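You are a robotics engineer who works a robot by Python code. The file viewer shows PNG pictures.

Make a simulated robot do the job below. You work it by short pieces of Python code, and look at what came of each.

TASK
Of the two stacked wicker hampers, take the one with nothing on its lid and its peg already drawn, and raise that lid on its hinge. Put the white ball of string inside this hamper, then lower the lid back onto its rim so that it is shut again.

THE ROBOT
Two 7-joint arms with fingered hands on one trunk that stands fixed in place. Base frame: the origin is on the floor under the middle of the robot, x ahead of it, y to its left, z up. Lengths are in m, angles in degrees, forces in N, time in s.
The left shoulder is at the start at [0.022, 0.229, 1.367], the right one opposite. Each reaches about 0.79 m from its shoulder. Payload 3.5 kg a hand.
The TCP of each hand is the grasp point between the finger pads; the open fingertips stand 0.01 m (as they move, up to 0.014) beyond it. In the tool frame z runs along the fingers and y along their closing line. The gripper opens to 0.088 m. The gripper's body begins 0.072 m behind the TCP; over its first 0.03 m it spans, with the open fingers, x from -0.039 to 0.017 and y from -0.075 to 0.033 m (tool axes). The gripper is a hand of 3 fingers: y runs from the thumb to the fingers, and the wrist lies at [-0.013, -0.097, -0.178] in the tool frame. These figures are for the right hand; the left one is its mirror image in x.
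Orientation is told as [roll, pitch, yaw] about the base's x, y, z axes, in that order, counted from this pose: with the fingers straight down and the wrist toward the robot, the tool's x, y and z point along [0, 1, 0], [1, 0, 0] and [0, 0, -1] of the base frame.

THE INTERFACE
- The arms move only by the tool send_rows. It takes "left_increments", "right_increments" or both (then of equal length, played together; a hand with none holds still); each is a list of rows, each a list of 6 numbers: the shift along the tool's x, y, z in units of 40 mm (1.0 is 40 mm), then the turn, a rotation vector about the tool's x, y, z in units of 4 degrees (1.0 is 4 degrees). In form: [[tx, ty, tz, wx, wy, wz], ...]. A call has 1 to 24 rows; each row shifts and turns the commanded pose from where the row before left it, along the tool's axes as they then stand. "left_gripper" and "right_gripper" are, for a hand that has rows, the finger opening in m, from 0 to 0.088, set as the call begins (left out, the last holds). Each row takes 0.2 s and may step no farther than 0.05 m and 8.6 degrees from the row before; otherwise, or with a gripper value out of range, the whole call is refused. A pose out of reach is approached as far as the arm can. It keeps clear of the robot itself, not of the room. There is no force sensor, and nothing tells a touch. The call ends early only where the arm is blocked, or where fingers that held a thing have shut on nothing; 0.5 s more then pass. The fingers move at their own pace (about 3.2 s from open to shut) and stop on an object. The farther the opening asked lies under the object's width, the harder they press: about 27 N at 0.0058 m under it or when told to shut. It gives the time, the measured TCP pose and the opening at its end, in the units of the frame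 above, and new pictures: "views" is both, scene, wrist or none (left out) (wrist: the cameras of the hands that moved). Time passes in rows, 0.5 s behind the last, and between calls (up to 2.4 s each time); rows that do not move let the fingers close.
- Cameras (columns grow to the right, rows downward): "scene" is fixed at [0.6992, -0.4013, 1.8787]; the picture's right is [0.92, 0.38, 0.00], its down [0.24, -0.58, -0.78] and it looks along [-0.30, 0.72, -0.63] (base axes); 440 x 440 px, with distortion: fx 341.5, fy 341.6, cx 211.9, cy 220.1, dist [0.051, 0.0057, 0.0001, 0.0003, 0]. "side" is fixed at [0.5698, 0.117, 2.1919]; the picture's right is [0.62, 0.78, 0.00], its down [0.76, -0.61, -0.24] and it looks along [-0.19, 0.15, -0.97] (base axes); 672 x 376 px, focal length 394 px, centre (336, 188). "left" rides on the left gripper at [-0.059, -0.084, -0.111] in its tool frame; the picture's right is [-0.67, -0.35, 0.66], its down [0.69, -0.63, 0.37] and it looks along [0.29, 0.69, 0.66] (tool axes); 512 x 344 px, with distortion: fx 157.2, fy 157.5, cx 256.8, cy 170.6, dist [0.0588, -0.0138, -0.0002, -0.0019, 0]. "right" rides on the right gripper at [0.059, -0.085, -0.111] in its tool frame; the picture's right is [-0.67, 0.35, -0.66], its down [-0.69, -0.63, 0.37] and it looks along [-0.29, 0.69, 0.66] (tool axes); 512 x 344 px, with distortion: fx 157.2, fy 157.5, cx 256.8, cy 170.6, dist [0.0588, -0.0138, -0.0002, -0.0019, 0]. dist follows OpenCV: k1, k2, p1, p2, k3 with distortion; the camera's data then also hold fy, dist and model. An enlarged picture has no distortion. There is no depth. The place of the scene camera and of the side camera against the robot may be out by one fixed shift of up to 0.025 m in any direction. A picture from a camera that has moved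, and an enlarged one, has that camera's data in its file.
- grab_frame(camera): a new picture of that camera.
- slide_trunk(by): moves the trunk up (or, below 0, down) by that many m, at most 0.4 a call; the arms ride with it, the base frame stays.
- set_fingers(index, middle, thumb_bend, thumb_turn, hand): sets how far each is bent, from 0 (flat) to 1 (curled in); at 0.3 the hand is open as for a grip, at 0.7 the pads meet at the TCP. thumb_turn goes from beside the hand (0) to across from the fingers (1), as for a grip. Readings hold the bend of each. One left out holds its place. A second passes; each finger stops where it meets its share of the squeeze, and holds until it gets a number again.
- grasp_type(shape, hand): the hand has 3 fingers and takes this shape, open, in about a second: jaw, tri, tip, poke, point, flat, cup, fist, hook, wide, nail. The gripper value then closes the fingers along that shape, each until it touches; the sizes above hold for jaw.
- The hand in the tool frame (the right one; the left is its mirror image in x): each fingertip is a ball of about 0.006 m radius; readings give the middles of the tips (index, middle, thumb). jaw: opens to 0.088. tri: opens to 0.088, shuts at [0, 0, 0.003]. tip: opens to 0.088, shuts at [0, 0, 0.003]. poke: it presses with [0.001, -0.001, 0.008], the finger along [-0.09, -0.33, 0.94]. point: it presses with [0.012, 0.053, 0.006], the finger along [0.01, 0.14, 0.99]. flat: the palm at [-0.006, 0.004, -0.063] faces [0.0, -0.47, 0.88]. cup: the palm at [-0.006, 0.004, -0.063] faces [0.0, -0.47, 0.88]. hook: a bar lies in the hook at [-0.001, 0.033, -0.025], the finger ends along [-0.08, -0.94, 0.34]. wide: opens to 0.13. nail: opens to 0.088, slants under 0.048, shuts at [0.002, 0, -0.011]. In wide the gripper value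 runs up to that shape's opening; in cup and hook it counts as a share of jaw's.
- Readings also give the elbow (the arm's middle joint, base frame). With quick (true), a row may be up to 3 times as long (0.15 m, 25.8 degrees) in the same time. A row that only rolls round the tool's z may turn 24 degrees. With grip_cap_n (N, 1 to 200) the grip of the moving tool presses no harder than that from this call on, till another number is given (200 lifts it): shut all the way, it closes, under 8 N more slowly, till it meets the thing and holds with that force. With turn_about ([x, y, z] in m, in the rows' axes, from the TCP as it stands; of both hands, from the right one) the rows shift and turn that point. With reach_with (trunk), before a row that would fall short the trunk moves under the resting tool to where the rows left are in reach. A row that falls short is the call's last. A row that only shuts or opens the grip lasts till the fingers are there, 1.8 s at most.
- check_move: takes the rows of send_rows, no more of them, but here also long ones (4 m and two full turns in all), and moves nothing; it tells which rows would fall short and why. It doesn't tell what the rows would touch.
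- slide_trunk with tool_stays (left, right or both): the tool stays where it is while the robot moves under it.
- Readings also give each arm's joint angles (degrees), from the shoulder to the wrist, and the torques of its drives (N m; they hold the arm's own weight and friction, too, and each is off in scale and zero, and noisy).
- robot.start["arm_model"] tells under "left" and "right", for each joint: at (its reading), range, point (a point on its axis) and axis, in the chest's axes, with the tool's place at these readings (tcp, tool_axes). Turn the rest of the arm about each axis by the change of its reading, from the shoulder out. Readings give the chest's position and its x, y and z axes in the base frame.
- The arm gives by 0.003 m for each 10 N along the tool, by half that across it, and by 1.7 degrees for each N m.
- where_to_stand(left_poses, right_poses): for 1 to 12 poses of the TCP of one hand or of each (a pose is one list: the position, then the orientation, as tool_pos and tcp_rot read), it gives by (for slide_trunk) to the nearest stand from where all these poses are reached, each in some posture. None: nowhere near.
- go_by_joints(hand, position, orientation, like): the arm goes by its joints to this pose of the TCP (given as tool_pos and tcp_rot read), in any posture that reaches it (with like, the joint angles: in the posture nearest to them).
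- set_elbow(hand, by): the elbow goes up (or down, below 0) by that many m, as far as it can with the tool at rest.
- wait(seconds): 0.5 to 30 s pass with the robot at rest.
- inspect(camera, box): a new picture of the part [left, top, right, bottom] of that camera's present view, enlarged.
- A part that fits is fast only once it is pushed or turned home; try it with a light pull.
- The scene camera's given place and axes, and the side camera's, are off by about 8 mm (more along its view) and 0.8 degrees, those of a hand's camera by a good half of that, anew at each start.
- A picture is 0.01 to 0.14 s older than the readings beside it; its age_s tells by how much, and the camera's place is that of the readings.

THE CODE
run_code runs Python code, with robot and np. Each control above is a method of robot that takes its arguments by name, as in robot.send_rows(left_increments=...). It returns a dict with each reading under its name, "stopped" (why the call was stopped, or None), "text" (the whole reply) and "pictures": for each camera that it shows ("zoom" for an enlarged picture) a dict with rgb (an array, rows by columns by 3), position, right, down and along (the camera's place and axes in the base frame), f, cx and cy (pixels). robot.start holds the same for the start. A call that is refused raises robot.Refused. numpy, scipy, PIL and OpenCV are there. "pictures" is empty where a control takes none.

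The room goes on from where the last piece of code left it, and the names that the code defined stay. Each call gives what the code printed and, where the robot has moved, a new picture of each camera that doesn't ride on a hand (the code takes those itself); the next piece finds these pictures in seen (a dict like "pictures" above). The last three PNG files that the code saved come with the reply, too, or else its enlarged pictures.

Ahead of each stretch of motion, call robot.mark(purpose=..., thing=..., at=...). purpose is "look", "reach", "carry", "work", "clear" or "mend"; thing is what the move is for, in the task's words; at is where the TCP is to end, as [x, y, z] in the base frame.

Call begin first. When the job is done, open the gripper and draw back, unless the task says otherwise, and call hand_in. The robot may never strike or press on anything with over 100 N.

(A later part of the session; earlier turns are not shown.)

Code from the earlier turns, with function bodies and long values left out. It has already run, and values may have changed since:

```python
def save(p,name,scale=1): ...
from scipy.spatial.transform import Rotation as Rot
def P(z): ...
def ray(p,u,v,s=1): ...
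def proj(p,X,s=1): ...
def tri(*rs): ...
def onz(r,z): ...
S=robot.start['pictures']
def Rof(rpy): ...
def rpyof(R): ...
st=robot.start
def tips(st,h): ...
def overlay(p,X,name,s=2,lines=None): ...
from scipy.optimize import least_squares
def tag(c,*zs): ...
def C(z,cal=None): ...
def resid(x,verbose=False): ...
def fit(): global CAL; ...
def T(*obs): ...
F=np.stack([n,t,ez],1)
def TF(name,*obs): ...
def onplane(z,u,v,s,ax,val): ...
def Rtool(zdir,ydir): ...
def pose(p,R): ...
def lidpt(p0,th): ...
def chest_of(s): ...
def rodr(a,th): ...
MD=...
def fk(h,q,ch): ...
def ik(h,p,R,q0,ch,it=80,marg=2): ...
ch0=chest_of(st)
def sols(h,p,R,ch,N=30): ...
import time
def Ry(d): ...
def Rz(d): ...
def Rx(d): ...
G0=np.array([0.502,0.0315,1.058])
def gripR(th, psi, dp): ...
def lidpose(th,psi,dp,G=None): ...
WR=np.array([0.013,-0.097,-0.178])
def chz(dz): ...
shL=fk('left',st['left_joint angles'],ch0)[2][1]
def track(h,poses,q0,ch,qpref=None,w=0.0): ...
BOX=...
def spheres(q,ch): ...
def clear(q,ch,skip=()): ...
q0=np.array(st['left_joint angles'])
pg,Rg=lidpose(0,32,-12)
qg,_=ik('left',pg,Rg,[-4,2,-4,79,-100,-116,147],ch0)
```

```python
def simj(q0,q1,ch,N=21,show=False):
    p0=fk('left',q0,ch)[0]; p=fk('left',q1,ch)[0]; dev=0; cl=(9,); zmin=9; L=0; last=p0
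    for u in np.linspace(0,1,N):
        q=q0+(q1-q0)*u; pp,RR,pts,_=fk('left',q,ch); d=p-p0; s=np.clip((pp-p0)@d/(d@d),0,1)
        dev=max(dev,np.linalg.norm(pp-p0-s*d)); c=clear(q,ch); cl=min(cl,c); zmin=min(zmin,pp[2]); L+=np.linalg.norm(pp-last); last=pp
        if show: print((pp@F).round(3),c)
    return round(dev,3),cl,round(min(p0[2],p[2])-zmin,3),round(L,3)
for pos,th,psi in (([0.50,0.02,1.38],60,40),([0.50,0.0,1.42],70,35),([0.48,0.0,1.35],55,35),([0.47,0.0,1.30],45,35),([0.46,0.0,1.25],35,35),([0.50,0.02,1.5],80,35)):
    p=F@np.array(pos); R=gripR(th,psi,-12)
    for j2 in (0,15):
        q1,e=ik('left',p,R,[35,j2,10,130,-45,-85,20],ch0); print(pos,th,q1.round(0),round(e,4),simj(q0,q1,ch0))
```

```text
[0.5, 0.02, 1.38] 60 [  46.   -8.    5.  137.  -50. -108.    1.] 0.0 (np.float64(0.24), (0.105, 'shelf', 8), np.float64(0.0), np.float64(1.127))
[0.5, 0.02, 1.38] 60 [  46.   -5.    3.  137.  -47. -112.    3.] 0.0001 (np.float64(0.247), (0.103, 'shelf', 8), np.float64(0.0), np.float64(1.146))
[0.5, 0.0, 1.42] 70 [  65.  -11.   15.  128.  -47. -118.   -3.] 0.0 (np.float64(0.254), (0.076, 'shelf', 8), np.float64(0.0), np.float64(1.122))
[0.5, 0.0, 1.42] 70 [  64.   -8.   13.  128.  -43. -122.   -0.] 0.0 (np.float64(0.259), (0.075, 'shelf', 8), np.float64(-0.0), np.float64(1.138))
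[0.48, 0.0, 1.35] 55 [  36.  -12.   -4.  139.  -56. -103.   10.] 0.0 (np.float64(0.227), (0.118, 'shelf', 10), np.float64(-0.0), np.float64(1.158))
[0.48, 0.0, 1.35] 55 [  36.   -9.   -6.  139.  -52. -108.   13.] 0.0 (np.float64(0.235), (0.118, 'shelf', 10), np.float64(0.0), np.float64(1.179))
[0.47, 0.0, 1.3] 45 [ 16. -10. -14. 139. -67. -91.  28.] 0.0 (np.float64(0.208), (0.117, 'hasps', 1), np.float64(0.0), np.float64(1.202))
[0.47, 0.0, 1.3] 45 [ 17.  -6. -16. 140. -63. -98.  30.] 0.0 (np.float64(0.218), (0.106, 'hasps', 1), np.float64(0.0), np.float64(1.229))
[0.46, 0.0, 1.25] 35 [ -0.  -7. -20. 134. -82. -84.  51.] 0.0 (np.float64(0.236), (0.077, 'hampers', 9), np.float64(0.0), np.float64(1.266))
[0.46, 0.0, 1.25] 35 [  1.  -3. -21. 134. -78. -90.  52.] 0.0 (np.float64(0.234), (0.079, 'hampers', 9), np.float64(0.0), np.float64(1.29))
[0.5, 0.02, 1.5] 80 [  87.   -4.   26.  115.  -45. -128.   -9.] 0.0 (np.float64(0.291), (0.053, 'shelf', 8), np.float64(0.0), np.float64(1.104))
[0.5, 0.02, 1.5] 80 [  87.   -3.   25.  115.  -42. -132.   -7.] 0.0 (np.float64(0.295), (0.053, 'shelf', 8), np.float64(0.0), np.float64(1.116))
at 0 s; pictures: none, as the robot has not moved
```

```python
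from scipy.spatial.transform import Slerp, RotationSpline
from scipy.interpolate import CubicSpline, PchipInterpolator
def rows_of(start,poses):
    p,R=start; out=[]
    for p2,R2 in poses:
        out.append([float(v) for v in np.r_[R.T@(p2-p)/0.04,np.degrees(Rot.from_matrix(R.T@R2).as_rotvec())/4]]); p,R=p2,R2
    return out
def ang(Ra,Rb): return np.degrees(np.linalg.norm(Rot.from_matrix(Ra.T@Rb).as_rotvec()))
def smooth(wps,step=0.03,astep=6.5,ease=(True,True)):
    ps=np.array([w[0] for w in wps]); Rs=Rot.from_matrix([w[1] for w in wps])
    d=[max(np.linalg.norm(ps[i+1]-ps[i])/step,ang(wps[i][1],wps[i+1][1])/astep,1e-3) for i in range(len(wps)-1)]
    s=np.r_[0,np.cumsum(d)]; fp=PchipInterpolator(s,ps@F); fr=RotationSpline(s,Rs) if len(wps)>2 else Slerp(s,Rs)
    u=np.linspace(0,s[-1],400); pp=fp(u); rr=fr(u)
    dd=np.maximum(np.linalg.norm(np.diff(pp,axis=0),axis=1)/step,np.degrees((rr[:-1].inv()*rr[1:]).magnitude())/astep); c=np.r_[0,np.cumsum(dd)]
    N=1
    while True:
        w=np.ones(N)
        if ease[0]: w=np.minimum(w,0.4+0.35*np.arange(N))
        if ease[1]: w=np.minimum(w,(0.35+0.35*np.arange(N))[::-1])
        if w.sum()>=c[-1]: break
        N+=1
    uu=np.interp(np.cumsum(w)/w.sum()*c[-1],c,u); uu[-1]=s[-1]
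    return [(F@fp(x),fr(x).as_matrix()) for x in uu]
def cur(s,h='left'): return np.array(s[h+'_tool_pos']),Rof(s[h+'_tcp_rot'])
A=lambda *v: F@np.array(v,float)
start=cur(st)
wps=[start,(A(0.51,0.0,1.42),gripR(72,35,-12)),(A(0.465,-0.005,1.25),gripR(35,38,-12)),(A(0.45,0.0,1.068),gripR(0,32,-6))]
path=smooth(wps,0.045,8); print(len(path))
r=robot.check_move(left_increments=rows_of(start,path+[(pg,Rg)])); print(r['text'])
```

```text
19
left hand would fall short: row 18, 19, 20 (row 18: joint 6, 7 at its end (1 is at the shoulder); short by 0.023 m and 4.0 degrees; another posture of the arm reaches the last pose; with reach_with the robot looks for a place from which the rows are in reach)
left fingertips at the last pose, as now bent (base frame): [[0.334, 0.367, 1.106], [0.321, 0.371, 1.107], [0.334, 0.387, 1.009]]
at 0 s; pictures: scene, side
```

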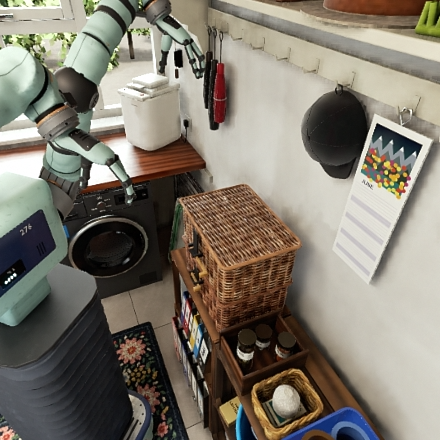

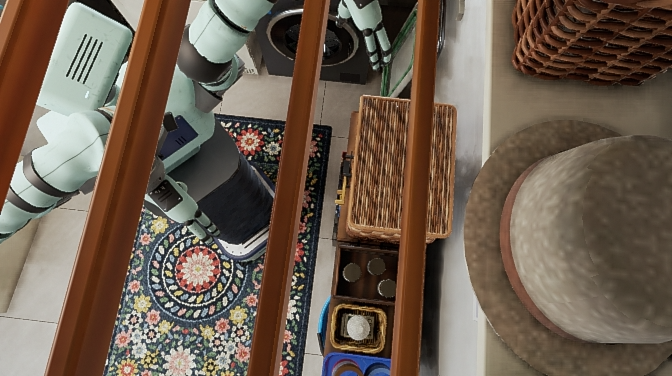

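```python
ppre,Rpre=A(0.45,0.0,1.068),gripR(0,32,-6)
qpre,_=ik('left',ppre,Rpre,qg+[0,6,0,0,0,0,0],ch0)
NS=25; us=np.linspace(0,1,NS)
def qpath(x): return CubicSpline(np.linspace(0,1,6),np.vstack([q0,x.reshape(4,7),qpre]),bc_type='natural')(us)
lo,hi=MD['left']['rng'].T
def cost(x):
    Q=qpath(x); fs=[fk('left',q,ch0) for q in Q]
    ps=np.array([f[0] for f in fs]); Rs=Rot.from_matrix([f[1] for f in fs])
    r=[np.diff(ps,axis=0).ravel()/0.04,np.degrees((Rs[:-1].inv()*Rs[1:]).as_rotvec()).ravel()/7,np.diff(Q,axis=0).ravel()/30]
    r+=[np.maximum(0,Q-hi+6).ravel(),np.maximum(0,lo+12-Q).ravel()]
    ab=ps@F; r+=[np.maximum(0,ab[:,0]-np.interp(ab[:,2],[1.25,1.4],[0.452,0.54]))/0.005]
    return np.concatenate(r)
x0=np.array([q0+(qpre-q0)*u for u in (0.2,0.4,0.6,0.8)]).ravel()
t0=time.time();sol=least_squares(cost,x0,max_nfev=60,diff_step=1e-4);print(time.time()-t0,sol.cost)
Q=qpath(sol.x)
for q in Q[::2]:
    p,R,pts,_=fk('left',q,ch0); print(q.round(0),(p@F).round(3),rpyof(R).round(0),clear(q,ch0))
path=[fk('left',q,ch0)[:2] for q in Q[1:]]
r=robot.check_move(left_increments=rows_of(start,path[:-1]+[(pg,Rg)])); print(r['text'])
```

```text
6.321392059326172 52.53993791487278
[151.  20.  87.  70.  14. 146.  58.] [0.502 0.068 1.629] [ 0. -0.  0.] (0.118, 'shelf', 10)
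[154.  21. 102.  73.  -3. 132.  50.] [0.503 0.112 1.572] [  8.  21. -11.] (0.126, 'shelf', 6)
[157.  21. 116.  80. -20. 116.  46.] [0.502 0.163 1.53 ] [  9.  45. -24.] (0.103, 'shelf', 5)
[160.  21. 127.  94. -35.  96.  49.] [0.498 0.22  1.487] [ -8.  67. -53.] (0.113, 'shelf', 5)
[156.  20. 132. 114. -49.  72.  58.] [0.498 0.272 1.44 ] [ -83.   72. -141.] (0.194, 'shelf', 5)
[140.  14. 128. 129. -62.  43.  77.] [0.504 0.318 1.405] [-113.   53.  179.] (0.206, 'hampers', 10)
[108.   5. 113. 136. -74.  11. 102.] [0.517 0.348 1.395] [-115.   32.  168.] (0.176, 'hampers', 5)
[ 68.  -5.  88. 138. -84. -22. 126.] [0.527 0.338 1.382] [-108.   11.  170.] (0.117, 'plate', 3)
[ 31. -10.  57. 138. -94. -54. 143.] [0.512 0.288 1.355] [-105.   -9.  176.] (0.094, 'plate', 4)
[   4.  -11.   27.  134. -102.  -80.  152.] [0.48  0.212 1.303] [-106.  -28. -179.] (0.07, 'plate', 5)
[ -11.  -10.    4.  124. -105.  -99.  152.] [0.452 0.135 1.231] [-106.  -47. -177.] (0.051, 'hampers', 9)
[ -13.   -7.   -7.  107. -104. -110.  147.] [0.446 0.06  1.149] [-108.  -67. -175.] (0.023, 'hasps', 9)
[  -8.   -5.  -12.   87. -100. -116.  138.] [0.45  0.    1.068] [ 180.  -84. -103.] (0.02, 'hasps', 9)
left hand would fall short: row 17, 18, 19, 20, 21, 22, 23, 24 (row 17: the arm would meet the robot's body; short by 0.007 m and 2.0 degrees; another posture of the arm reaches the last pose; with reach_with the robot looks for a place from which the rows are in reach)
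left fingertips at the last pose, as now bent (base frame): [[0.334, 0.367, 1.106], [0.321, 0.371, 1.107], [0.334, 0.387, 1.009]]
at 0 s; pictures: scene, side
```

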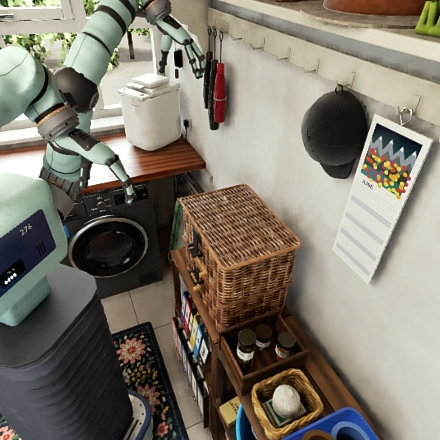

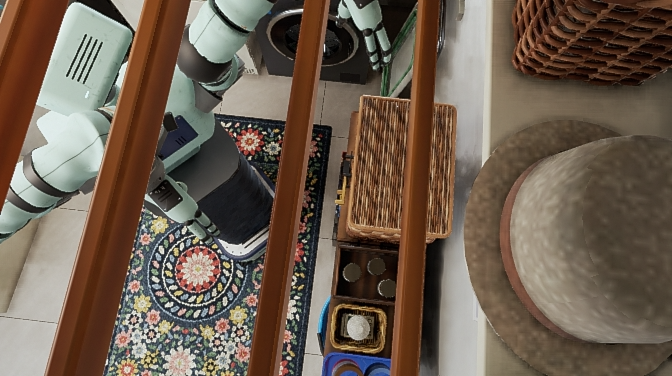

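```python
def ikE(p,R,q0,ch,ey):
    # IK with the elbow's y (base) held near ey
    def f(q):
        pp,RR,pts,_=fk('left',q,ch); return np.r_[(pp-p)*1000,np.degrees(Rot.from_matrix(R@RR.T).as_rotvec())*3,(pts[3][1]-ey)*30]
    s=least_squares(f,np.clip(q0,lo+3,hi-3),bounds=(lo+2,hi-2)); return s.x,np.linalg.norm(s.fun[:6])
for ey in (0.22,0.25,0.28,0.31): print(ey,ikE(pg,Rg,qg,ch0,ey)[0].round(0),ikE(ppre,Rpre,qg,ch0,ey)[0].round(0))
qpre=ikE(ppre,Rpre,qg,ch0,0.27)[0]
def cost(x):
    Q=qpath(x); fs=[fk('left',q,ch0) for q in Q]
    ps=np.array([f[0] for f in fs]); Rs=Rot.from_matrix([f[1] for f in fs]); el=np.array([f[2][3] for f in fs])
    r=[np.diff(ps,axis=0).ravel()/0.04,np.degrees((Rs[:-1].inv()*Rs[1:]).as_rotvec()).ravel()/7,np.diff(Q,axis=0).ravel()/30]
    r+=[np.maximum(0,Q-hi+6).ravel(),np.maximum(0,lo+12-Q).ravel(),np.maximum(0,np.interp(us,[0,0.2],[0.19,0.26])-el[:,1])/0.005]
    ab=ps@F; r+=[np.maximum(0,ab[:,0]-np.interp(ab[:,2],[1.25,1.4],[0.452,0.54]))/0.005]
    return np.concatenate(r)
best=[]
for j5 in (-20,-70,-120):
    qm=np.array([10,10,0,125,j5,0,70]); 
    x0=np.array([q0+(qm-q0)*0.35,q0+(qm-q0)*0.7,qm,(qm+qpre)/2]).ravel()
    sol=least_squares(cost,x0,max_nfev=60,diff_step=1e-4);print(sol.cost); best.append((sol.cost,sol.x))
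Q=qpath(min(best,key=lambda b:b[0])[1])
for q in Q[::2]:
    p,R,pts,_=fk('left',q,ch0); print(q.round(0),(p@F).round(3),rpyof(R).round(0),clear(q,ch0))
path=[fk('left',q,ch0)[:2] for q in Q[1:]]
r=robot.check_move(left_increments=rows_of(start,path[:-1]+[(pg,Rg)])); print(r['text'])
```

```text
0.22 [  -4.   -4.    2.   79. -108. -112.  148.] [  -7.   -3.  -14.   87.  -97. -119.  138.]
0.25 [  -4.    2.   -6.   79.  -97. -118.  146.] [  -5.    4.  -21.   87.  -86. -126.  138.]
0.28 [  -3.    9.  -14.   79.  -85. -126.  146.] [  -3.   10.  -28.   87.  -73. -137.  140.]
0.31 [  -0.   16.  -23.   79.  -71. -136.  149.] [   1.   17.  -37.   87.  -55. -151.  147.]
54.828158743100616
54.81892759025775
54.818389290396425
[151.  20.  87.  70.  14. 146.  58.] [0.502 0.068 1.629] [ 0. -0.  0.] (0.118, 'shelf', 10)
[153.  26. 101.  69. -12. 145.  44.] [0.5   0.128 1.569] [ -1.  22. -11.] (0.109, 'shelf', 5)
[154.  31. 113.  71. -35. 141.  33.] [0.493 0.191 1.53 ] [-10.  42. -30.] (0.064, 'shelf', 5)
[152.  35. 120.  78. -51. 129.  28.] [0.487 0.258 1.498] [-37.  57. -64.] (0.056, 'shelf', 5)
[146.  35. 123.  91. -59. 109.  30.] [0.484 0.323 1.469] [ -81.   55. -114.] (0.128, 'shelf', 5)
[132.  31. 122. 106. -63.  83.  39.] [0.485 0.372 1.447] [-107.   37. -146.] (0.215, 'shelf', 12)
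[110.  23. 116. 121. -65.  51.  55.] [0.487 0.403 1.435] [-115.   14. -163.] (0.167, 'hampers', 5)
[ 79.  14. 101. 132. -70.  13.  76.] [0.491 0.411 1.444] [-114.   -7. -172.] (0.111, 'hampers', 1)
[ 43.   8.  72. 138. -82. -30. 103.] [0.503 0.361 1.445] [-108.  -24. -174.] (0.068, 'hasps', 1)
[  9.   4.  37. 136. -95. -72. 127.] [0.493 0.264 1.375] [-110.  -38. -166.] (0.084, 'hampers', 5)
[ -10.    4.    7.  126.  -99. -104.  141.] [0.461 0.17  1.264] [-116.  -51. -161.] (0.042, 'plate', 12)
[ -12.    5.  -12.  109.  -91. -122.  143.] [0.449 0.08  1.159] [-117.  -68. -164.] (0.027, 'hasps', 9)
[  -4.    8.  -26.   87.  -77. -133.  139.] [ 0.45  -0.     1.068] [ 180.  -84. -103.] (0.02, 'hasps', 9)
left hand would fall short: row 19, 20, 21, 22, 23, 24 (row 19: the arm would meet the robot's body; short by 0.026 m and 2.0 degrees; another posture of the arm reaches the last pose; with reach_with the robot looks for a place from which the rows are in reach)
left fingertips at the last pose, as now bent (base frame): [[0.334, 0.367, 1.106], [0.321, 0.371, 1.107], [0.334, 0.388, 1.009]]
at 0 s; pictures: scene, side
```

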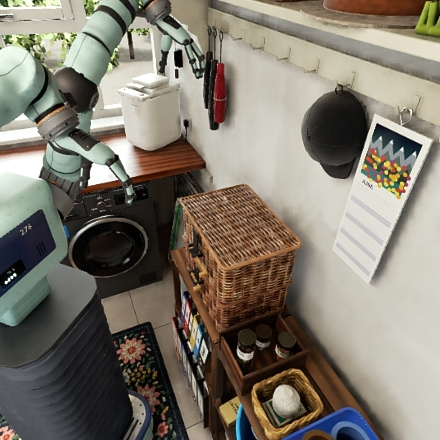

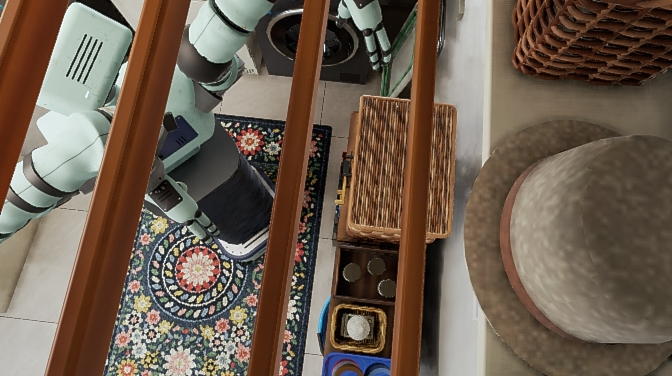

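```python
res=[]
for qm in ([30,10,0,100,-60,0,60],[40,15,10,100,-60,0,50],[20,10,0,115,-60,0,60],[60,20,20,80,-40,0,30],[30,20,-10,100,-60,0,70],[10,5,0,110,-70,0,80]):
    pm,Rm,pts,_=fk('left',qm,ch0); print(qm,(pm@F).round(3),rpyof(Rm).round(0))
    for dy in (-20,0,20):
      for dpz in (0,-15):
        R2=Rz(dy)@Ry(dpz)@Rm; p2=pts[5]-R2@WR
        wps=[start,(p2,R2),(A(0.45,-0.01,1.22),gripR(20,34,-12)),(ppre,Rpre)]
        k=1.0
        while True:
            path=smooth(wps,0.045*k,8*k,(False,False))
            if len(path)<=23: break
            k*=1.1
        r=robot.check_move(left_increments=rows_of(start,path+[(pg,Rg)])); print('  ',dy,dpz,round(k,2),len(path),r['text'].split('\n')[0][:130])
```

```text
[30, 10, 0, 100, -60, 0, 60] [ 0.56  -0.296  1.34 ] [  99.  -79. -102.]
   -20 0 1.33 23 left hand would fall short: row 2, 3, 4, 5, 6, 7, 8, 9, 10, 11, 12, 13, 14, 15, 16, 17, 18, 19, 20, 21, 22, 23, 24 (row 2: the arm
   -20 -15 1.46 22 left hand would fall short: row 2, 3, 4, 5, 6, 7, 8, 9, 10, 11, 12, 13, 14, 15, 16, 17, 18, 19, 20, 21, 22, 23 (row 2: the arm wou
   0 0 1.21 23 left hand would fall short: row 2, 3, 4, 5, 6, 7, 8, 9, 10, 11, 12, 13, 14, 15, 16, 17, 18, 19, 20, 21, 22, 23, 24 (row 2: the arm
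   0 -15 1.33 22 left hand would fall short: row 2, 3, 4, 5, 6, 7, 8, 9, 10, 11, 12, 13, 14, 15, 16, 17, 18, 19, 20, 21, 22, 23 (row 2: the arm wou
   20 0 1.1 23 left hand would fall short: row 9, 10, 11, 12, 13, 14, 15, 16, 17, 18, 19, 20, 21, 22, 23, 24 (row 9: joint 5 at its end (1 is at 
   20 -15 1.21 23 left hand would fall short: row 9, 10, 11, 12, 13, 14, 15, 16, 17, 18, 19, 20, 21, 22, 23, 24 (row 9: the arm would meet the robot
[40, 15, 10, 100, -60, 0, 50] [ 0.615 -0.229  1.463] [ 134.  -68. -122.]
   -20 0 1.33 23 left hand would fall short: row 8, 9, 10, 11, 12, 13, 14, 15, 16, 17, 18, 19, 20, 21, 22, 23, 24 (row 8: the arm would meet the ro
   -20 -15 1.46 22 left hand would fall short: row 8, 9, 10, 11, 12, 13, 14, 15, 16, 17, 18, 19, 20, 21, 22, 23 (row 8: the arm would meet the robot'
   0 0 1.21 23 left hand would fall short: row 9, 10, 11, 12, 13, 14, 15, 16, 17, 18, 19, 20, 21, 22, 23, 24 (row 9: the arm would meet the robot
   0 -15 1.33 23 left hand would fall short: row 9, 10, 11, 12, 13, 14, 15, 16, 17, 18, 19, 20, 21, 22, 23, 24 (row 9: the arm would meet the robot
   20 0 1.21 22 left hand would fall short: row 9, 10, 11, 12, 13, 14, 15, 16, 17, 18, 19, 20, 21, 22, 23 (row 9: joint 5 at its end (1 is at the 
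   20 -15 1.33 22 left hand would fall short: row 9, 10, 11, 12, 13, 14, 15, 16, 17, 18, 19, 20, 21, 22, 23 (row 9: the arm would meet the robot's b
[20, 10, 0, 115, -60, 0, 60] [ 0.519 -0.235  1.35 ] [ 123.  -78. -127.]
   -20 0 1.33 23 left hand would fall short: row 2, 3, 4, 5, 6, 7, 8, 9, 10, 11, 12, 13, 14, 15, 16, 17, 18, 19, 20, 21, 22, 23, 24 (row 2: the arm
   -20 -15 1.46 22 left hand would fall short: row 2, 3, 4, 5, 6, 7, 8, 9, 10, 11, 12, 13, 14, 15, 16, 17, 18, 19, 20, 21, 22, 23 (row 2: the arm wou
   0 0 1.21 23 left hand would fall short: row 2, 3, 4, 5, 6, 7, 8, 9, 10, 11, 12, 13, 14, 15, 16, 17, 18, 19, 20, 21, 22, 23, 24 (row 2: the arm
   0 -15 1.33 23 left hand would fall short: row 2, 3, 4, 5, 6, 7, 8, 9, 10, 11, 12, 13, 14, 15, 16, 17, 18, 19, 20, 21, 22, 23, 24 (row 2: the arm
   20 0 1.1 23 left hand would fall short: row 8, 9, 10, 11, 12, 13, 14, 15, 16, 17, 18, 19, 20, 21, 22, 23, 24 (row 8: the arm would meet the ro
   20 -15 1.21 23 left hand would fall short: row 2, 3, 4, 5, 6, 7, 8, 9, 10, 11, 12, 13, 14, 15, 16, 17, 18, 19, 20, 21, 22, 23, 24 (row 2: the arm
[60, 20, 20, 80, -40, 0, 30] [ 0.708 -0.202  1.571] [ 155.  -73. -136.]
   -20 0 1.33 23 left hand would fall short: row 11, 12, 13, 14, 15, 16, 17, 18, 19, 20, 21, 22, 23, 24 (row 11: joint 3, 5 at its end (1 is at the
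   -20 -15 1.46 22 left hand would fall short: row 11, 12, 13, 14, 15, 16, 17, 18, 19, 20, 21, 22, 23 (row 11: joint 3, 5 at its end (1 is at the sho
   0 0 1.33 22 left hand would fall short: row 8, 9, 10, 11, 12, 13, 14, 15, 16, 17, 18, 19, 20, 21, 22, 23 (row 8: the arm would meet the robot'
   0 -15 1.46 22 left hand would fall short: row 8, 9, 10, 11, 12, 13, 14, 15, 16, 17, 18, 19, 20, 21, 22, 23 (row 8: the arm would meet the robot'
   20 0 1.33 22 left hand would fall short: row 9, 10, 11, 12, 13, 14, 15, 16, 17, 18, 19, 20, 21, 22, 23 (row 9: joint 5 at its end (1 is at the 
   20 -15 1.33 23 left hand would fall short: row 9, 10, 11, 12, 13, 14, 15, 16, 17, 18, 19, 20, 21, 22, 23, 24 (row 9: joint 5 at its end (1 is at 
[30, 20, -10, 100, -60, 0, 70] [ 0.526 -0.32   1.315] [ 81. -74. -95.]
   -20 0 1.46 22 left hand would fall short: row 2, 3, 4, 5, 6, 7, 8, 9, 10, 11, 12, 13, 14, 15, 16, 17, 18, 19, 20, 21, 22, 23 (row 2: the arm wou
   -20 -15 1.46 23 left hand would fall short: row 2, 3, 4, 5, 6, 7, 8, 9, 10, 11, 12, 13, 14, 15, 16, 17, 18, 19, 20, 21, 22, 23, 24 (row 2: the arm
   0 0 1.33 22 left hand would fall short: row 2, 3, 4, 5, 6, 7, 8, 9, 10, 11, 12, 13, 14, 15, 16, 17, 18, 19, 20, 21, 22, 23 (row 2: the arm wou
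   0 -15 1.33 23 left hand would fall short: row 2, 3, 4, 5, 6, 7, 8, 9, 10, 11, 12, 13, 14, 15, 16, 17, 18, 19, 20, 21, 22, 23, 24 (row 2: the arm
   20 0 1.21 21 left hand would fall short: row 2, 3, 4, 5, 6, 7, 8, 9, 10, 11, 12, 13, 14, 15, 16, 17, 18, 19, 20, 21, 22 (row 2: the arm would m
   20 -15 1.21 23 left hand would fall short: row 2, 3, 4, 5, 6, 7, 8, 9, 10, 11, 12, 13, 14, 15, 16, 17, 18, 19, 20, 21, 22, 23, 24 (row 2: the arm
[10, 5, 0, 110, -70, 0, 80] [ 0.534 -0.234  1.226] [-24. -81.  17.]
   -20 0 1.33 23 left hand would fall short: row 2, 3, 4, 5, 6, 7, 8, 9, 10, 11, 12, 13, 14, 15, 16, 17, 18, 19, 20, 21, 22, 23, 24 (row 2: the arm
   -20 -15 1.33 23 left hand would fall short: row 2, 3, 4, 5, 6, 7, 8, 9, 10, 11, 12, 13, 14, 15, 16, 17, 18, 19, 20, 21, 22, 23, 24 (row 2: the arm
   0 0 1.21 23 left hand would fall short: row 3, 4, 5, 6, 7, 8, 9, 10, 11, 12, 13, 14, 15, 16, 17, 18, 19, 20, 21, 22, 23, 24 (row 3: the arm wo
   0 -15 1.21 23 left hand would fall short: row 2, 3, 4, 5, 6, 7, 8, 9, 10, 11, 12, 13, 14, 15, 16, 17, 18, 19, 20, 21, 22, 23, 24 (row 2: the arm
   20 0 1.1 23 left hand would fall short: row 3, 7, 8, 9, 10, 11, 12, 13, 14, 15, 16, 17, 18, 19, 20, 21, 22, 23, 24 (row 3: the arm would meet 
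   20 -15 1.21 22 left hand would fall short: row 2, 3, 4, 5, 6, 7, 8, 9, 10, 11, 12, 13, 14, 15, 16, 17, 18, 19, 20, 21, 22, 23 (row 2: the arm wou
at 0 s; pictures: scene, side
```

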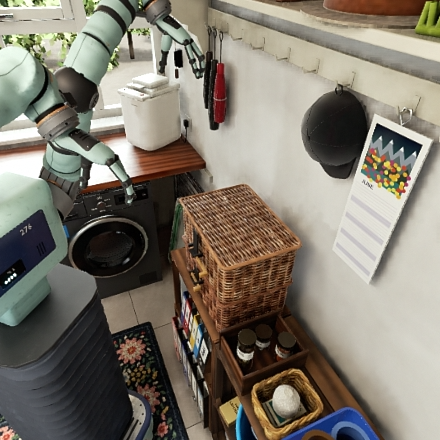

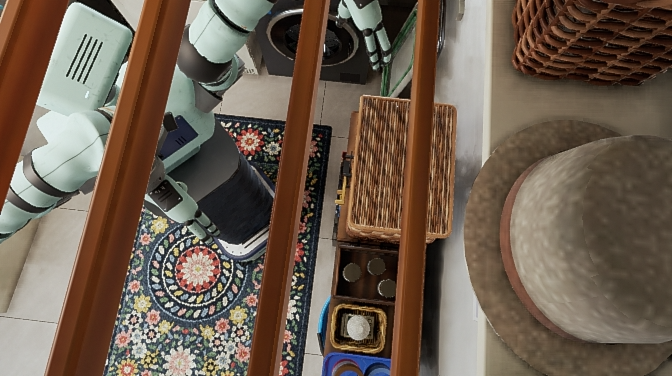

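```python
def cost1(q1):
    Qa=np.array([q0+(q1-q0)*u for u in np.linspace(0,1,15)]); fs=[fk('left',q,ch0) for q in Qa]
    ps=np.array([f[0] for f in fs]); Rs=Rot.from_matrix([f[1] for f in fs]); el=np.array([f[2][3] for f in fs]); wr=np.array([f[2][5] for f in fs])@F
    d=ps[-1]-ps[0]; s=np.clip((ps-ps[0])@d/(d@d),0,1); dev=np.linalg.norm(ps-ps[0]-s[:,None]*d,axis=1).max()
    L=np.linalg.norm(np.diff(ps,axis=0),axis=1).sum()+np.linalg.norm(ppre-ps[-1])
    Aa=np.degrees((Rs[:-1].inv()*Rs[1:]).magnitude()).sum()+ang(fs[-1][1],Rpre)
    ab=ps@F
    pen=max(0,dev-0.165)*20+max(0,0.19-el[:,1].min())*20+max(0,0.23-el[-1,1])*20+max(0,1.28-ps[-1,2])*20+max(0,ab[:,0].max()-0.58)*20+max(0,q1[5]+50)*0.05+max(0,ps[-1,2]-ps[:,2].min()-0.02)*20+max(0,q1[3]-138)*0.05+max(0,wr[:,0].max()-0.56)*20
    pen+=np.abs(qpre-q1).max()/400
    return L+Aa/300+pen,(L,Aa,dev,pen)
from scipy.optimize import minimize
out=[]
for qi in ([20,5,0,135,-70,-80,40],[10,5,30,135,-95,-70,120],[40,10,20,130,-60,-60,60],[15,10,-10,130,-90,-55,70]):
    s=minimize(lambda q:cost1(q)[0],qi,method='Powell',options=dict(maxfev=1500,xtol=0.01,ftol=1e-3)); q1=s.x
    p,R,pts,_=fk('left',q1,ch0); print(q1.round(0),round(s.fun,3),np.round(cost1(q1)[1],3),(p@F).round(3),rpyof(R).round(0),(F.T@R)[:,2].round(2),simj(q0,q1,ch0)); out.append(q1)
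```

```text
[  2.  -2.   0. 135. -67. -50.  75.] 3.088 [  1.283 354.74    0.186   0.622] [ 0.548 -0.032  1.28 ] [-48. -74.  90.] [ 0.98 -0.08 -0.19] (np.float64(0.186), (0.065, 'hampers', 9), np.float64(0.0), np.float64(1.052))
[ 33.  17.  65. 138. -29. -50. 102.] 2.483 [  1.126 338.966   0.125   0.228] [0.567 0.333 1.461] [-114.  -10.  153.] [0.89 0.22 0.4 ] (np.float64(0.126), (0.042, 'plate', 1), np.float64(0.0), np.float64(0.6))
[ 30.  -1.  20. 129.  12. -50.  53.] 3.276 [  1.26  377.557   0.192   0.757] [ 0.577 -0.149  1.394] [-84. -46.  73.] [ 0.53 -0.85 -0.07] (np.float64(0.192), (0.091, 'shelf', 8), np.float64(0.0), np.float64(0.883))
[ -5.  -2.  -4. 135. -90. -50.  97.] 3.026 [  1.302 354.049   0.182   0.544] [ 0.515 -0.014  1.28 ] [-83. -75. 125.] [ 1.   -0.05 -0.03] (np.float64(0.185), (0.066, 'hampers', 9), np.float64(0.0), np.float64(1.085))
at 0 s; pictures: none, as the robot has not moved
```

```python
o,d=ray(C(S['right']),1005,35,2); print(o@F,d@F)
for (u1,v1,u2,v2) in ((430,10,406,370),(315,10,258,370),(168,10,62,370),(45,10,5,150)):
    o1,d1_=ray(C(S['side']),u1,v1); _,d2_=ray(C(S['side']),u2,v2); nn=np.cross(d1_,d2_); s=(o1-o)@nn/(d@nn); print((o+s*d)@F,[onplane(S['side'],u1,v1,1,2,z).round(3) for z in (1.85,1.95)])
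def detail(q0,q1):
  rp=fk('right',st['right_joint angles'],ch0); rpts=np.vstack([rp[2],rp[0],rp[0]+[0.055,0,0.02]])
  for u in np.linspace(0,1,15):
    q=q0+(q1-q0)*u; p,R,pts,_=fk('left',q,ch0); sp=spheres(q,ch0)
    print((p@F).round(3),'top',round(max(c[2]+r for c,r in sp),3),'elbow',pts[3].round(2),'toR',round(min(np.linalg.norm(rpts-c,axis=1).min()-r-0.05 for c,r in sp),3),clear(q,ch0))
for q1 in ([2,0,0,136,-75,-62,75],[0,2,-2,136,-85,-70,85],[2,3,0,137,-85,-80,80],[0,3,5,136,-90,-75,100]):
    q1=np.array(q1,float);p,R,pts,_=fk('left',q1,ch0); print(q1,(p@F).round(3),round(ang(R,Rpre)),(F.T@R)[:,2].round(2),(F.T@R)[:,1].round(2),simj(q0,q1,ch0))
detail(q0,np.array([2,0,0,136,-75,-62,75.]))
```

```text
[ 0.2433 -0.1202  1.6432] [ 0.398  -0.8563  0.3291]
[ 0.5646 -0.8115  1.9088] [array([ 0.576, -0.029,  1.85 ]), array([ 0.557, -0.11 ,  1.95 ])]
[ 0.4453 -0.5547  1.8101] [array([ 0.456, -0.043,  1.85 ]), array([ 0.471, -0.121,  1.95 ])]
[0.1313 0.1209 1.5505] [array([ 0.304, -0.062,  1.85 ]), array([ 0.361, -0.134,  1.95 ])]
[-1.2836  3.1652  0.3808] [array([ 0.177, -0.077,  1.85 ]), array([ 0.27 , -0.145,  1.95 ])]
[  2.   0.   0. 136. -75. -62.  75.] [0.54  0.025 1.291] 25 [ 0.96  0.22 -0.16] [0.12 0.17 0.98] (np.float64(0.195), (0.075, 'hampers', 9), np.float64(0.0), np.float64(1.091))
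[  0.   2.  -2. 136. -85. -70.  85.] [0.518 0.055 1.3  ] 18 [ 0.93  0.36 -0.06] [-0.01  0.2   0.98] (np.float64(0.199), (0.076, 'hasps', 1), np.float64(0.0), np.float64(1.127))
[  2.   3.   0. 137. -85. -80.  80.] [0.506 0.098 1.308] 15 [ 0.82  0.57 -0.09] [-0.02  0.19  0.98] (np.float64(0.205), (0.074, 'hasps', 1), np.float64(0.0), np.float64(1.145))
[  0.   3.   5. 136. -90. -75. 100.] [0.514 0.11  1.317] 23 [0.88 0.47 0.04] [-0.21  0.32  0.92] (np.float64(0.199), (0.073, 'hasps', 1), np.float64(0.0), np.float64(1.106))
[0.502 0.068 1.629] top 1.857 elbow [0.17 0.19 1.63] toR 0.101 (0.118, 'shelf', 10)
[0.517 0.142 1.577] top 1.824 elbow [0.21 0.19 1.6 ] toR 0.093 (0.118, 'shelf', 7)
[0.499 0.21  1.566] top 1.79 elbow [0.25 0.2  1.56] toR 0.086 (0.121, 'shelf', 5)
[0.466 0.249 1.592] top 1.756 elbow [0.29 0.2  1.51] toR 0.077 (0.108, 'shelf', 5)
[0.435 0.25  1.639] top 1.72 elbow [0.31 0.21 1.46] toR 0.088 (0.106, 'shelf', 5)
[0.42  0.211 1.688] top 1.718 elbow [0.33 0.22 1.41] toR 0.118 (0.118, 'shelf', 5)
[0.426 0.145 1.72 ] top 1.738 elbow [0.33 0.23 1.35] toR 0.158 (0.142, 'shelf', 5)
[0.451 0.067 1.724] top 1.744 elbow [0.33 0.23 1.29] toR 0.195 (0.126, 'hampers', 1)
[ 0.489 -0.006  1.697] top 1.73 elbow [0.31 0.24 1.24] toR 0.17 (0.096, 'hampers', 1)
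[ 0.529 -0.062  1.643] top 1.687 elbow [0.29 0.25 1.18] toR 0.154 (0.086, 'plate', 1)
[ 0.563 -0.091  1.571] top 1.623 elbow [0.25 0.25 1.14] toR 0.158 (0.081, 'hasps', 1)
[ 0.585 -0.094  1.491] top 1.548 elbow [0.21 0.25 1.1 ] toR 0.184 (0.091, 'plate', 3)
[ 0.589 -0.072  1.413] top 1.473 elbow [0.16 0.25 1.07] toR 0.219 (0.101, 'plate', 4)
[ 0.574 -0.03   1.344] top 1.41 elbow [0.11 0.25 1.04] toR 0.257 (0.111, 'hampers', 12)
[0.54  0.025 1.291] top 1.36 elbow [0.05 0.24 1.03] toR 0.279 (0.075, 'hampers', 9)
at 0 s; pictures: none, as the robot has not moved
```

```python
q1=np.array([2,0,0,135,-72,-55,75.]); p1,R1,_,_=fk('left',q1,ch0); print(p1@F,simj(q0,q1,ch0))
L_=lambda v:[float(round(x,4)) for x in v]
robot.mark(purpose='reach',thing='hasp on the lid of the upper hamper',at=L_(pg))
try:
    s=robot.go_by_joints(hand='left',position=L_(p1),orientation=L_(rpyof(R1)),like=L_(q1)); print(s['text'])
except robot.Refused as e: print('refused',e)
```

```text
[ 0.5467 -0.0049  1.2878] (np.float64(0.191), (0.072, 'hampers', 9), np.float64(0.0), np.float64(1.071))
refused it found no way there; nothing moved
at 0 s; pictures: scene, side
```

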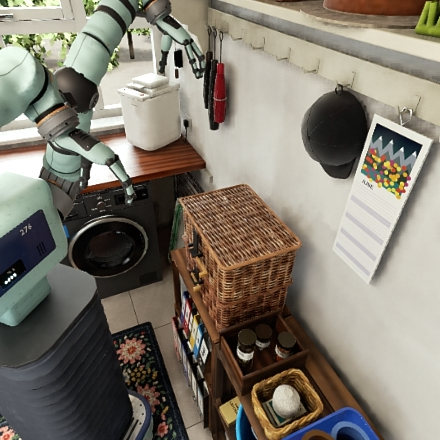

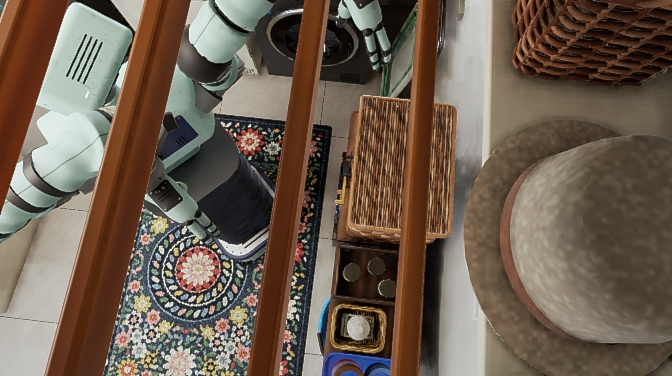

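```python
rcam=np.array(S['right']['position'])
def seg(qa,qb,N=11):
    U=np.linspace(0,1,N); fs=[fk('left',qa+(qb-qa)*u,ch0) for u in U]
    ps=np.array([f[0] for f in fs]); Rs=Rot.from_matrix([f[1] for f in fs]); el=np.array([f[2][3] for f in fs]); wr=np.array([f[2][5] for f in fs])
    dev=np.linalg.norm(ps-ps[0]-U[:,None]*(ps[-1]-ps[0]),axis=1).max()
    return dict(ps=ps,el=el,wr=wr,dev=dev,L=np.linalg.norm(np.diff(ps,axis=0),axis=1).sum(),A=np.degrees((Rs[:-1].inv()*Rs[1:]).magnitude()).sum(),R=fs[-1][1],sink=min(ps[0,2],ps[-1,2])-ps[:,2].min())
def cost2(x,v=False):
    qa,qb=x[:7],x[7:]; s1,s2=seg(q0,qa),seg(qa,qb); h=lambda v:max(0,v)
    ab=np.vstack([s1['ps'],s2['ps']])@F; el=np.vstack([s1['el'],s2['el']]); wr=np.vstack([s1['wr'],s2['wr']])@F
    L=s1['L']+s2['L']+np.linalg.norm(ppre-s2['ps'][-1]); Aa=s1['A']+s2['A']+ang(s2['R'],Rpre)
    dc=np.linalg.norm(el-rcam,axis=1).min()
    pen=np.array([h(s1['dev']-0.15),h(s2['dev']-0.12),h(0.137-dc)*3,h(0.26-s1['el'][5,1]),h(0.27-s2['el'][:,1].min()),h(1.29-ab[:,2].min()),h(ab[:,0].max()-0.59),h(ab[-1,0]-0.52),h(qb[5]+65)/300,h(s1['sink']-0.02),h(s2['sink']-0.02),h(qa[3]-137)/100,h(qb[3]-136)/100,h(wr[:,0].max()-0.56),h((el@F)[:,0].max()-0.42),h(wr[-1,1]-0.0),h(-0.12-ab[:,1].min())])
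    if v: print('L',round(L,2),'A',round(Aa),'dev',round(s1['dev'],3),round(s2['dev'],3),'cam',round(dc,3),pen.round(3))
    return L+Aa/300+2000*(pen**2).sum()+(np.abs(qa-q0).max()+np.abs(qb-qa).max()+np.abs(qpre-qb).max())/1000
outs=[]
for qa in ([50,25,20,115,-50,20,60],[80,30,60,110,-40,40,50],[30,20,10,125,-70,30,70]):
    s_=minimize(cost2,np.r_[qa,[2,8,0,134,-75,-70,80]],method='BFGS',options=dict(maxiter=80,eps=0.02,gtol=1e-5)); x=s_.x; outs.append((s_.fun,x))
    print(round(s_.fun,3),x[:7].round(0),x[7:].round(0)); cost2(x,True)
x=min(outs,key=lambda o:o[0])[1]; detail(q0,x[:7]); detail(x[:7],x[7:])
```

```text
3.31 [145.  43.  89. 103. -56.  -2.  52.] [  56.   12.   20.  134. -104.  -70.   81.]
L 1.58 A 322 dev 0.148 0.117 cam 0.14 [0.    0.    0.    0.005 0.005 0.    0.    0.    0.    0.    0.    0.    0.    0.    0.011 0.001 0.   ]
3.125 [171.  47.  91.  72. -43.   6.  38.] [ 70.  18.  10. 136. -93. -90.  83.]
L 1.62 A 336 dev 0.136 0.107 cam 0.14 [0.    0.    0.    0.002 0.003 0.    0.    0.    0.    0.001 0.    0.    0.    0.    0.005 0.    0.   ]
4.934 [-12.   5.  45. 137. -77.   5.  67.] [  1.  28.  -8. 134. -82. -70.  80.]
L 1.2 A 344 dev 0.16 0.034 cam 0.131 [0.01  0.    0.019 0.    0.    0.    0.002 0.001 0.    0.    0.    0.004 0.    0.026 0.    0.    0.   ]
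[0.502 0.068 1.629] top 1.857 elbow [0.17 0.19 1.63] toR 0.101 (0.118, 'shelf', 10)
[0.507 0.123 1.618] top 1.855 elbow [0.16 0.2  1.64] toR 0.11 (0.121, 'shelf', 10)
[0.509 0.18  1.611] top 1.853 elbow [0.15 0.21 1.64] toR 0.119 (0.127, 'shelf', 10)
[0.508 0.235 1.608] top 1.849 elbow [0.14 0.22 1.64] toR 0.13 (0.128, 'shelf', 7)
[0.505 0.289 1.611] top 1.845 elbow [0.14 0.23 1.65] toR 0.14 (0.131, 'shelf', 7)
[0.501 0.34  1.618] top 1.84 elbow [0.13 0.24 1.65] toR 0.151 (0.134, 'shelf', 7)
[0.498 0.387 1.63 ] top 1.833 elbow [0.12 0.25 1.65] toR 0.163 (0.137, 'shelf', 7)
[0.497 0.429 1.644] top 1.826 elbow [0.11 0.26 1.66] toR 0.174 (0.138, 'shelf', 7)
[0.499 0.466 1.661] top 1.818 elbow [0.1  0.27 1.66] toR 0.186 (0.138, 'shelf', 7)
[0.505 0.496 1.679] top 1.81 elbow [0.1  0.28 1.66] toR 0.198 (0.136, 'shelf', 7)
[0.514 0.52  1.697] top 1.8 elbow [0.09 0.29 1.66] toR 0.21 (0.129, 'shelf', 8)
[0.528 0.538 1.713] top 1.79 elbow [0.08 0.3  1.66] toR 0.223 (0.112, 'shelf', 8)
[0.546 0.549 1.727] top 1.78 elbow [0.07 0.31 1.66] toR 0.235 (0.092, 'shelf', 8)
[0.567 0.552 1.736] top 1.788 elbow [0.06 0.32 1.66] toR 0.247 (0.07, 'shelf', 8)
[0.59 0.55 1.74] top 1.789 elbow [0.06 0.33 1.65] toR 0.259 (0.046, 'shelf', 8)
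[0.59 0.55 1.74] top 1.789 elbow [0.06 0.33 1.65] toR 0.259 (0.046, 'shelf', 8)
[0.577 0.544 1.745] top 1.79 elbow [0.09 0.32 1.65] toR 0.237 (0.064, 'shelf', 8)
[0.563 0.533 1.751] top 1.798 elbow [0.12 0.31 1.64] toR 0.218 (0.083, 'shelf', 8)
[0.548 0.517 1.755] top 1.807 elbow [0.15 0.3  1.63] toR 0.203 (0.096, 'shelf', 9)
[0.533 0.497 1.759] top 1.815 elbow [0.18 0.3  1.61] toR 0.192 (0.107, 'shelf', 9)
[0.517 0.473 1.76 ] top 1.821 elbow [0.21 0.29 1.59] toR 0.183 (0.119, 'shelf', 9)
[0.5   0.445 1.759] top 1.822 elbow [0.24 0.28 1.57] toR 0.172 (0.132, 'shelf', 9)
[0.482 0.413 1.754] top 1.82 elbow [0.27 0.28 1.54] toR 0.158 (0.145, 'shelf', 9)
[0.465 0.378 1.745] top 1.812 elbow [0.29 0.28 1.51] toR 0.15 (0.159, 'shelf', 9)
[0.448 0.342 1.73 ] top 1.798 elbow [0.31 0.28 1.47] toR 0.149 (0.174, 'shelf', 9)
[0.432 0.305 1.71 ] top 1.778 elbow [0.32 0.27 1.44] toR 0.156 (0.188, 'shelf', 9)
[0.417 0.27  1.683] top 1.751 elbow [0.33 0.27 1.4 ] toR 0.169 (0.2, 'hampers', 1)
[0.403 0.238 1.651] top 1.72 elbow [0.33 0.27 1.36] toR 0.162 (0.162, 'hampers', 1)
[0.389 0.212 1.613] top 1.684 elbow [0.33 0.27 1.31] toR 0.148 (0.127, 'hampers', 1)
[0.375 0.191 1.571] top 1.645 elbow [0.32 0.27 1.27] toR 0.132 (0.099, 'hampers', 1)
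at 0 s; pictures: none, as the robot has not moved
```

```python
def wp(w,rpy): 
    R=Rof(rpy); return (A(*w)-R@WR,R)
def fitpath(wps,nmax,ease=(False,False)):
    k=1.0
    while True:
        path=smooth(wps,0.045*k,8*k,ease)
        if len(path)<=nmax: return path,k
        k*=1.05
cands=[]
for y1 in (15,35,50):
  for y2,pt in ((0,-80),(15,-80),(15,-95),(30,-80)):
    wps=[start,wp((0.46,0.04,1.55),(0,-25,y1)),wp((0.40,-0.02,1.35),(0,-55,(y1+y2)/2)),wp((0.35,-0.04,1.18),(0,pt,y2))]
    path,k=fitpath(wps,24); qs,es=track('left',path,q0,ch0)
    r=robot.check_move(left_increments=rows_of(start,path)); print(y1,y2,pt,len(path),qs[len(qs)//2].round(0),qs[-1].round(0),es.max().round(3),r['text'].split('\n')[0][-200:])
    wps+=[(A(0.455,-0.005,1.18),gripR(10,25,-10)),(ppre,Rpre)]
    path,k=fitpath(wps,23); qs,es=track('left',path,q0,ch0)
    r=robot.check_move(left_increments=rows_of(start,path+[(pg,Rg)])); print('     full',round(k,2),qs[-1].round(0),es.max().round(3),r['text'].split('\n')[0][:170])
```

```text
15 0 -80 13 [ 81. -13.  58. 127. 107. 123.  91.] [ -0. -12.  -5. 132. 162.  21. 170.] 0.029 : the arm would meet the robot's body; short by 0.021 m and 5.0 degrees; another posture of the arm reaches the last pose; with reach_with the robot looks for a place from which the rows are in reach)
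     full 1.1 [-22. -21.  22. 116. 162. -44. 170.] 0.175 left hand would fall short: row 9, 11, 12, 13, 14, 15, 16, 17, 18, 19, 20, 21, 22, 23, 24 (row 9: the arm would meet the robot's body; short by 0.021 m and 5.0 degrees; a
15 15 -80 13 [ 81. -12.  57. 127. 105. 123.  91.] [ -1. -18.   3. 130. 162.  11. 170.] 0.008 : the arm would meet the robot's body; short by 0.019 m and 5.0 degrees; another posture of the arm reaches the last pose; with reach_with the robot looks for a place from which the rows are in reach)
     full 1.0 [-22. -21.  22. 116. 162. -44. 170.] 0.175 left hand would fall short: row 10, 13, 14, 15, 16, 17, 18, 19, 20, 21, 22, 23, 24 (row 10: the arm would meet the robot's body; short by 0.015 m and 5.0 degrees; another
15 15 -95 15 [ 70. -20.  54. 132. 123. 106. 104.] [ -1. -20.   1. 132. 162.   0. 170.] 0.025 : the arm would meet the robot's body; short by 0.009 m and 4.0 degrees; another posture of the arm reaches the last pose; with reach_with the robot looks for a place from which the rows are in reach)
     full 1.1 [-22. -21.  22. 116. 162. -44. 170.] 0.175 left hand would fall short: row 12, 13, 14, 15, 16, 17, 18, 19, 20, 21, 22, 23 (row 12: joint 5, 7 at its end (1 is at the shoulder); short by 0.005 m and 3.0 degrees; an
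15 30 -80 13 [ 79. -12.  56. 127. 106. 121.  94.] [ -1. -21.   9. 130. 139.   7. 170.] 0.017 : the arm would meet the robot's body; short by 0.012 m and 4.0 degrees; another posture of the arm reaches the last pose; with reach_with the robot looks for a place from which the rows are in reach)
     full 1.0 [-22. -21.  22. 116. 162. -44. 170.] 0.175 left hand would fall short: row 12, 13, 14, 15, 16, 17, 18, 19, 20, 21, 22 (row 12: the arm would meet the robot's body; short by 0.03 m and 8.0 degrees; another posture 
35 0 -80 14 [ 58.  -8.  37. 131. 117. 109. 122.] [ -0. -12.  -5. 132. 162.  21. 170.] 0.029 , 7 at its end (1 is at the shoulder); short by 0.038 m and 9.0 degrees; another posture of the arm reaches the last pose; with reach_with the robot looks for a place from which the rows are in reach)
     full 1.16 [-22. -21.  22. 116. 162. -44. 170.] 0.175 left hand would fall short: row 12, 13, 14, 15, 16, 17, 18, 19, 20, 21, 22, 23, 24 (row 12: joint 5, 7 at its end (1 is at the shoulder); short by 0.021 m and 4.0 degrees
35 15 -80 14 [ 61.  -5.  38. 130. 110. 113. 120.] [ -1. -18.   3. 130. 162.  11. 170.] 0.008 : the arm would meet the robot's body; short by 0.016 m and 3.0 degrees; another posture of the arm reaches the last pose; with reach_with the robot looks for a place from which the rows are in reach)
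     full 1.0 [-22. -21.  22. 116. 162. -44. 170.] 0.175 left hand would fall short: row 13, 14, 15, 16, 17, 18, 19, 20, 21, 22, 23, 24 (row 13: the arm would meet the robot's body; short by 0.032 m and 6.0 degrees; another pos
35 15 -95 15 [ 55.  -8.  35. 132. 117. 105. 127.] [ -1. -20.   1. 132. 162.   0. 170.] 0.025 : the arm would meet the robot's body; short by 0.011 m and 4.0 degrees; another posture of the arm reaches the last pose; with reach_with the robot looks for a place from which the rows are in reach)
     full 1.1 [-22. -21.  22. 116. 162. -44. 170.] 0.175 left hand would fall short: row 13, 14, 15, 16, 17, 18, 19, 20, 21, 22, 23, 24 (row 13: joint 5, 7 at its end (1 is at the shoulder); short by 0.005 m and 2.0 degrees; an
35 30 -80 13 [ 68.  -1.  42. 126. 100. 121. 112.] [ -0. -21.  10. 131. 158.   9. 170.] 0.072 : the arm would meet the robot's body; short by 0.031 m and 7.0 degrees; another posture of the arm reaches the last pose; with reach_with the robot looks for a place from which the rows are in reach)
     full 1.0 [-22. -21.  22. 116. 162. -44. 170.] 0.175 left hand would fall short: row 12, 13, 14, 15, 16, 17, 18, 19, 20, 21, 22 (row 12: the arm would meet the robot's body; short by 0.027 m and 6.0 degrees; another posture
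50 0 -80 17 [ 59.   6.  33. 128.  98. 123. 123.] [ -0. -12.  -5. 132. 162.  21. 170.] 0.029 , 7 at its end (1 is at the shoulder); short by 0.006 m and 2.0 degrees; another posture of the arm reaches the last pose; with reach_with the robot looks for a place from which the rows are in reach)
     full 1.28 [-22. -21.  22. 116. 162. -44. 170.] 0.175 left hand would fall short: row 13, 14, 15, 16, 17, 18, 19, 20, 21, 22, 23, 24 (row 13: joint 5, 7 at its end (1 is at the shoulder); short by 0.016 m and 4.0 degrees; an
50 15 -80 16 [ 58.   7.  33. 128.  97. 124. 124.] [ -1. -18.   3. 130. 162.  11. 170.] 0.008 : the arm would meet the robot's body; short by 0.032 m and 7.0 degrees; another posture of the arm reaches the last pose; with reach_with the robot looks for a place from which the rows are in reach)
     full 1.1 [-22. -21.  22. 116. 162. -44. 170.] 0.175 left hand would fall short: row 14, 15, 16, 17, 18, 19, 20, 21, 22, 23, 24 (row 14: the arm would meet the robot's body; short by 0.048 m and 9.0 degrees; another posture
50 15 -95 18 [ 49.   5.  26. 131. 108. 114. 136.] [ -1. -20.   1. 132. 162.   0. 170.] 0.025 : the arm would meet the robot's body; short by 0.006 m and 2.0 degrees; another posture of the arm reaches the last pose; with reach_with the robot looks for a place from which the rows are in reach)
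     full 1.22 [-22. -21.  22. 116. 162. -44. 170.] 0.175 left hand would fall short: row 14, 15, 16, 17, 18, 19, 20, 21, 22, 23, 24 (row 14: the arm would meet the robot's body; short by 0.012 m and 4.0 degrees; another posture
50 30 -80 15 [ 69.   8.  39. 122.  86. 129. 113.] [ -1. -21.   9. 130. 139.   7. 170.] 0.017 : the arm would meet the robot's body; short by 0.008 m and 2.0 degrees; another posture of the arm reaches the last pose; with reach_with the robot looks for a place from which the rows are in reach)
     full 1.0 [-22. -21.  22. 116. 162. -44. 170.] 0.175 left hand would fall short: row 14, 15, 16, 17, 18, 19, 20, 21, 22, 23, 24 (row 14: the arm would meet the robot's body; short by 0.036 m and 8.0 degrees; another posture
at 0 s; pictures: scene, side
```

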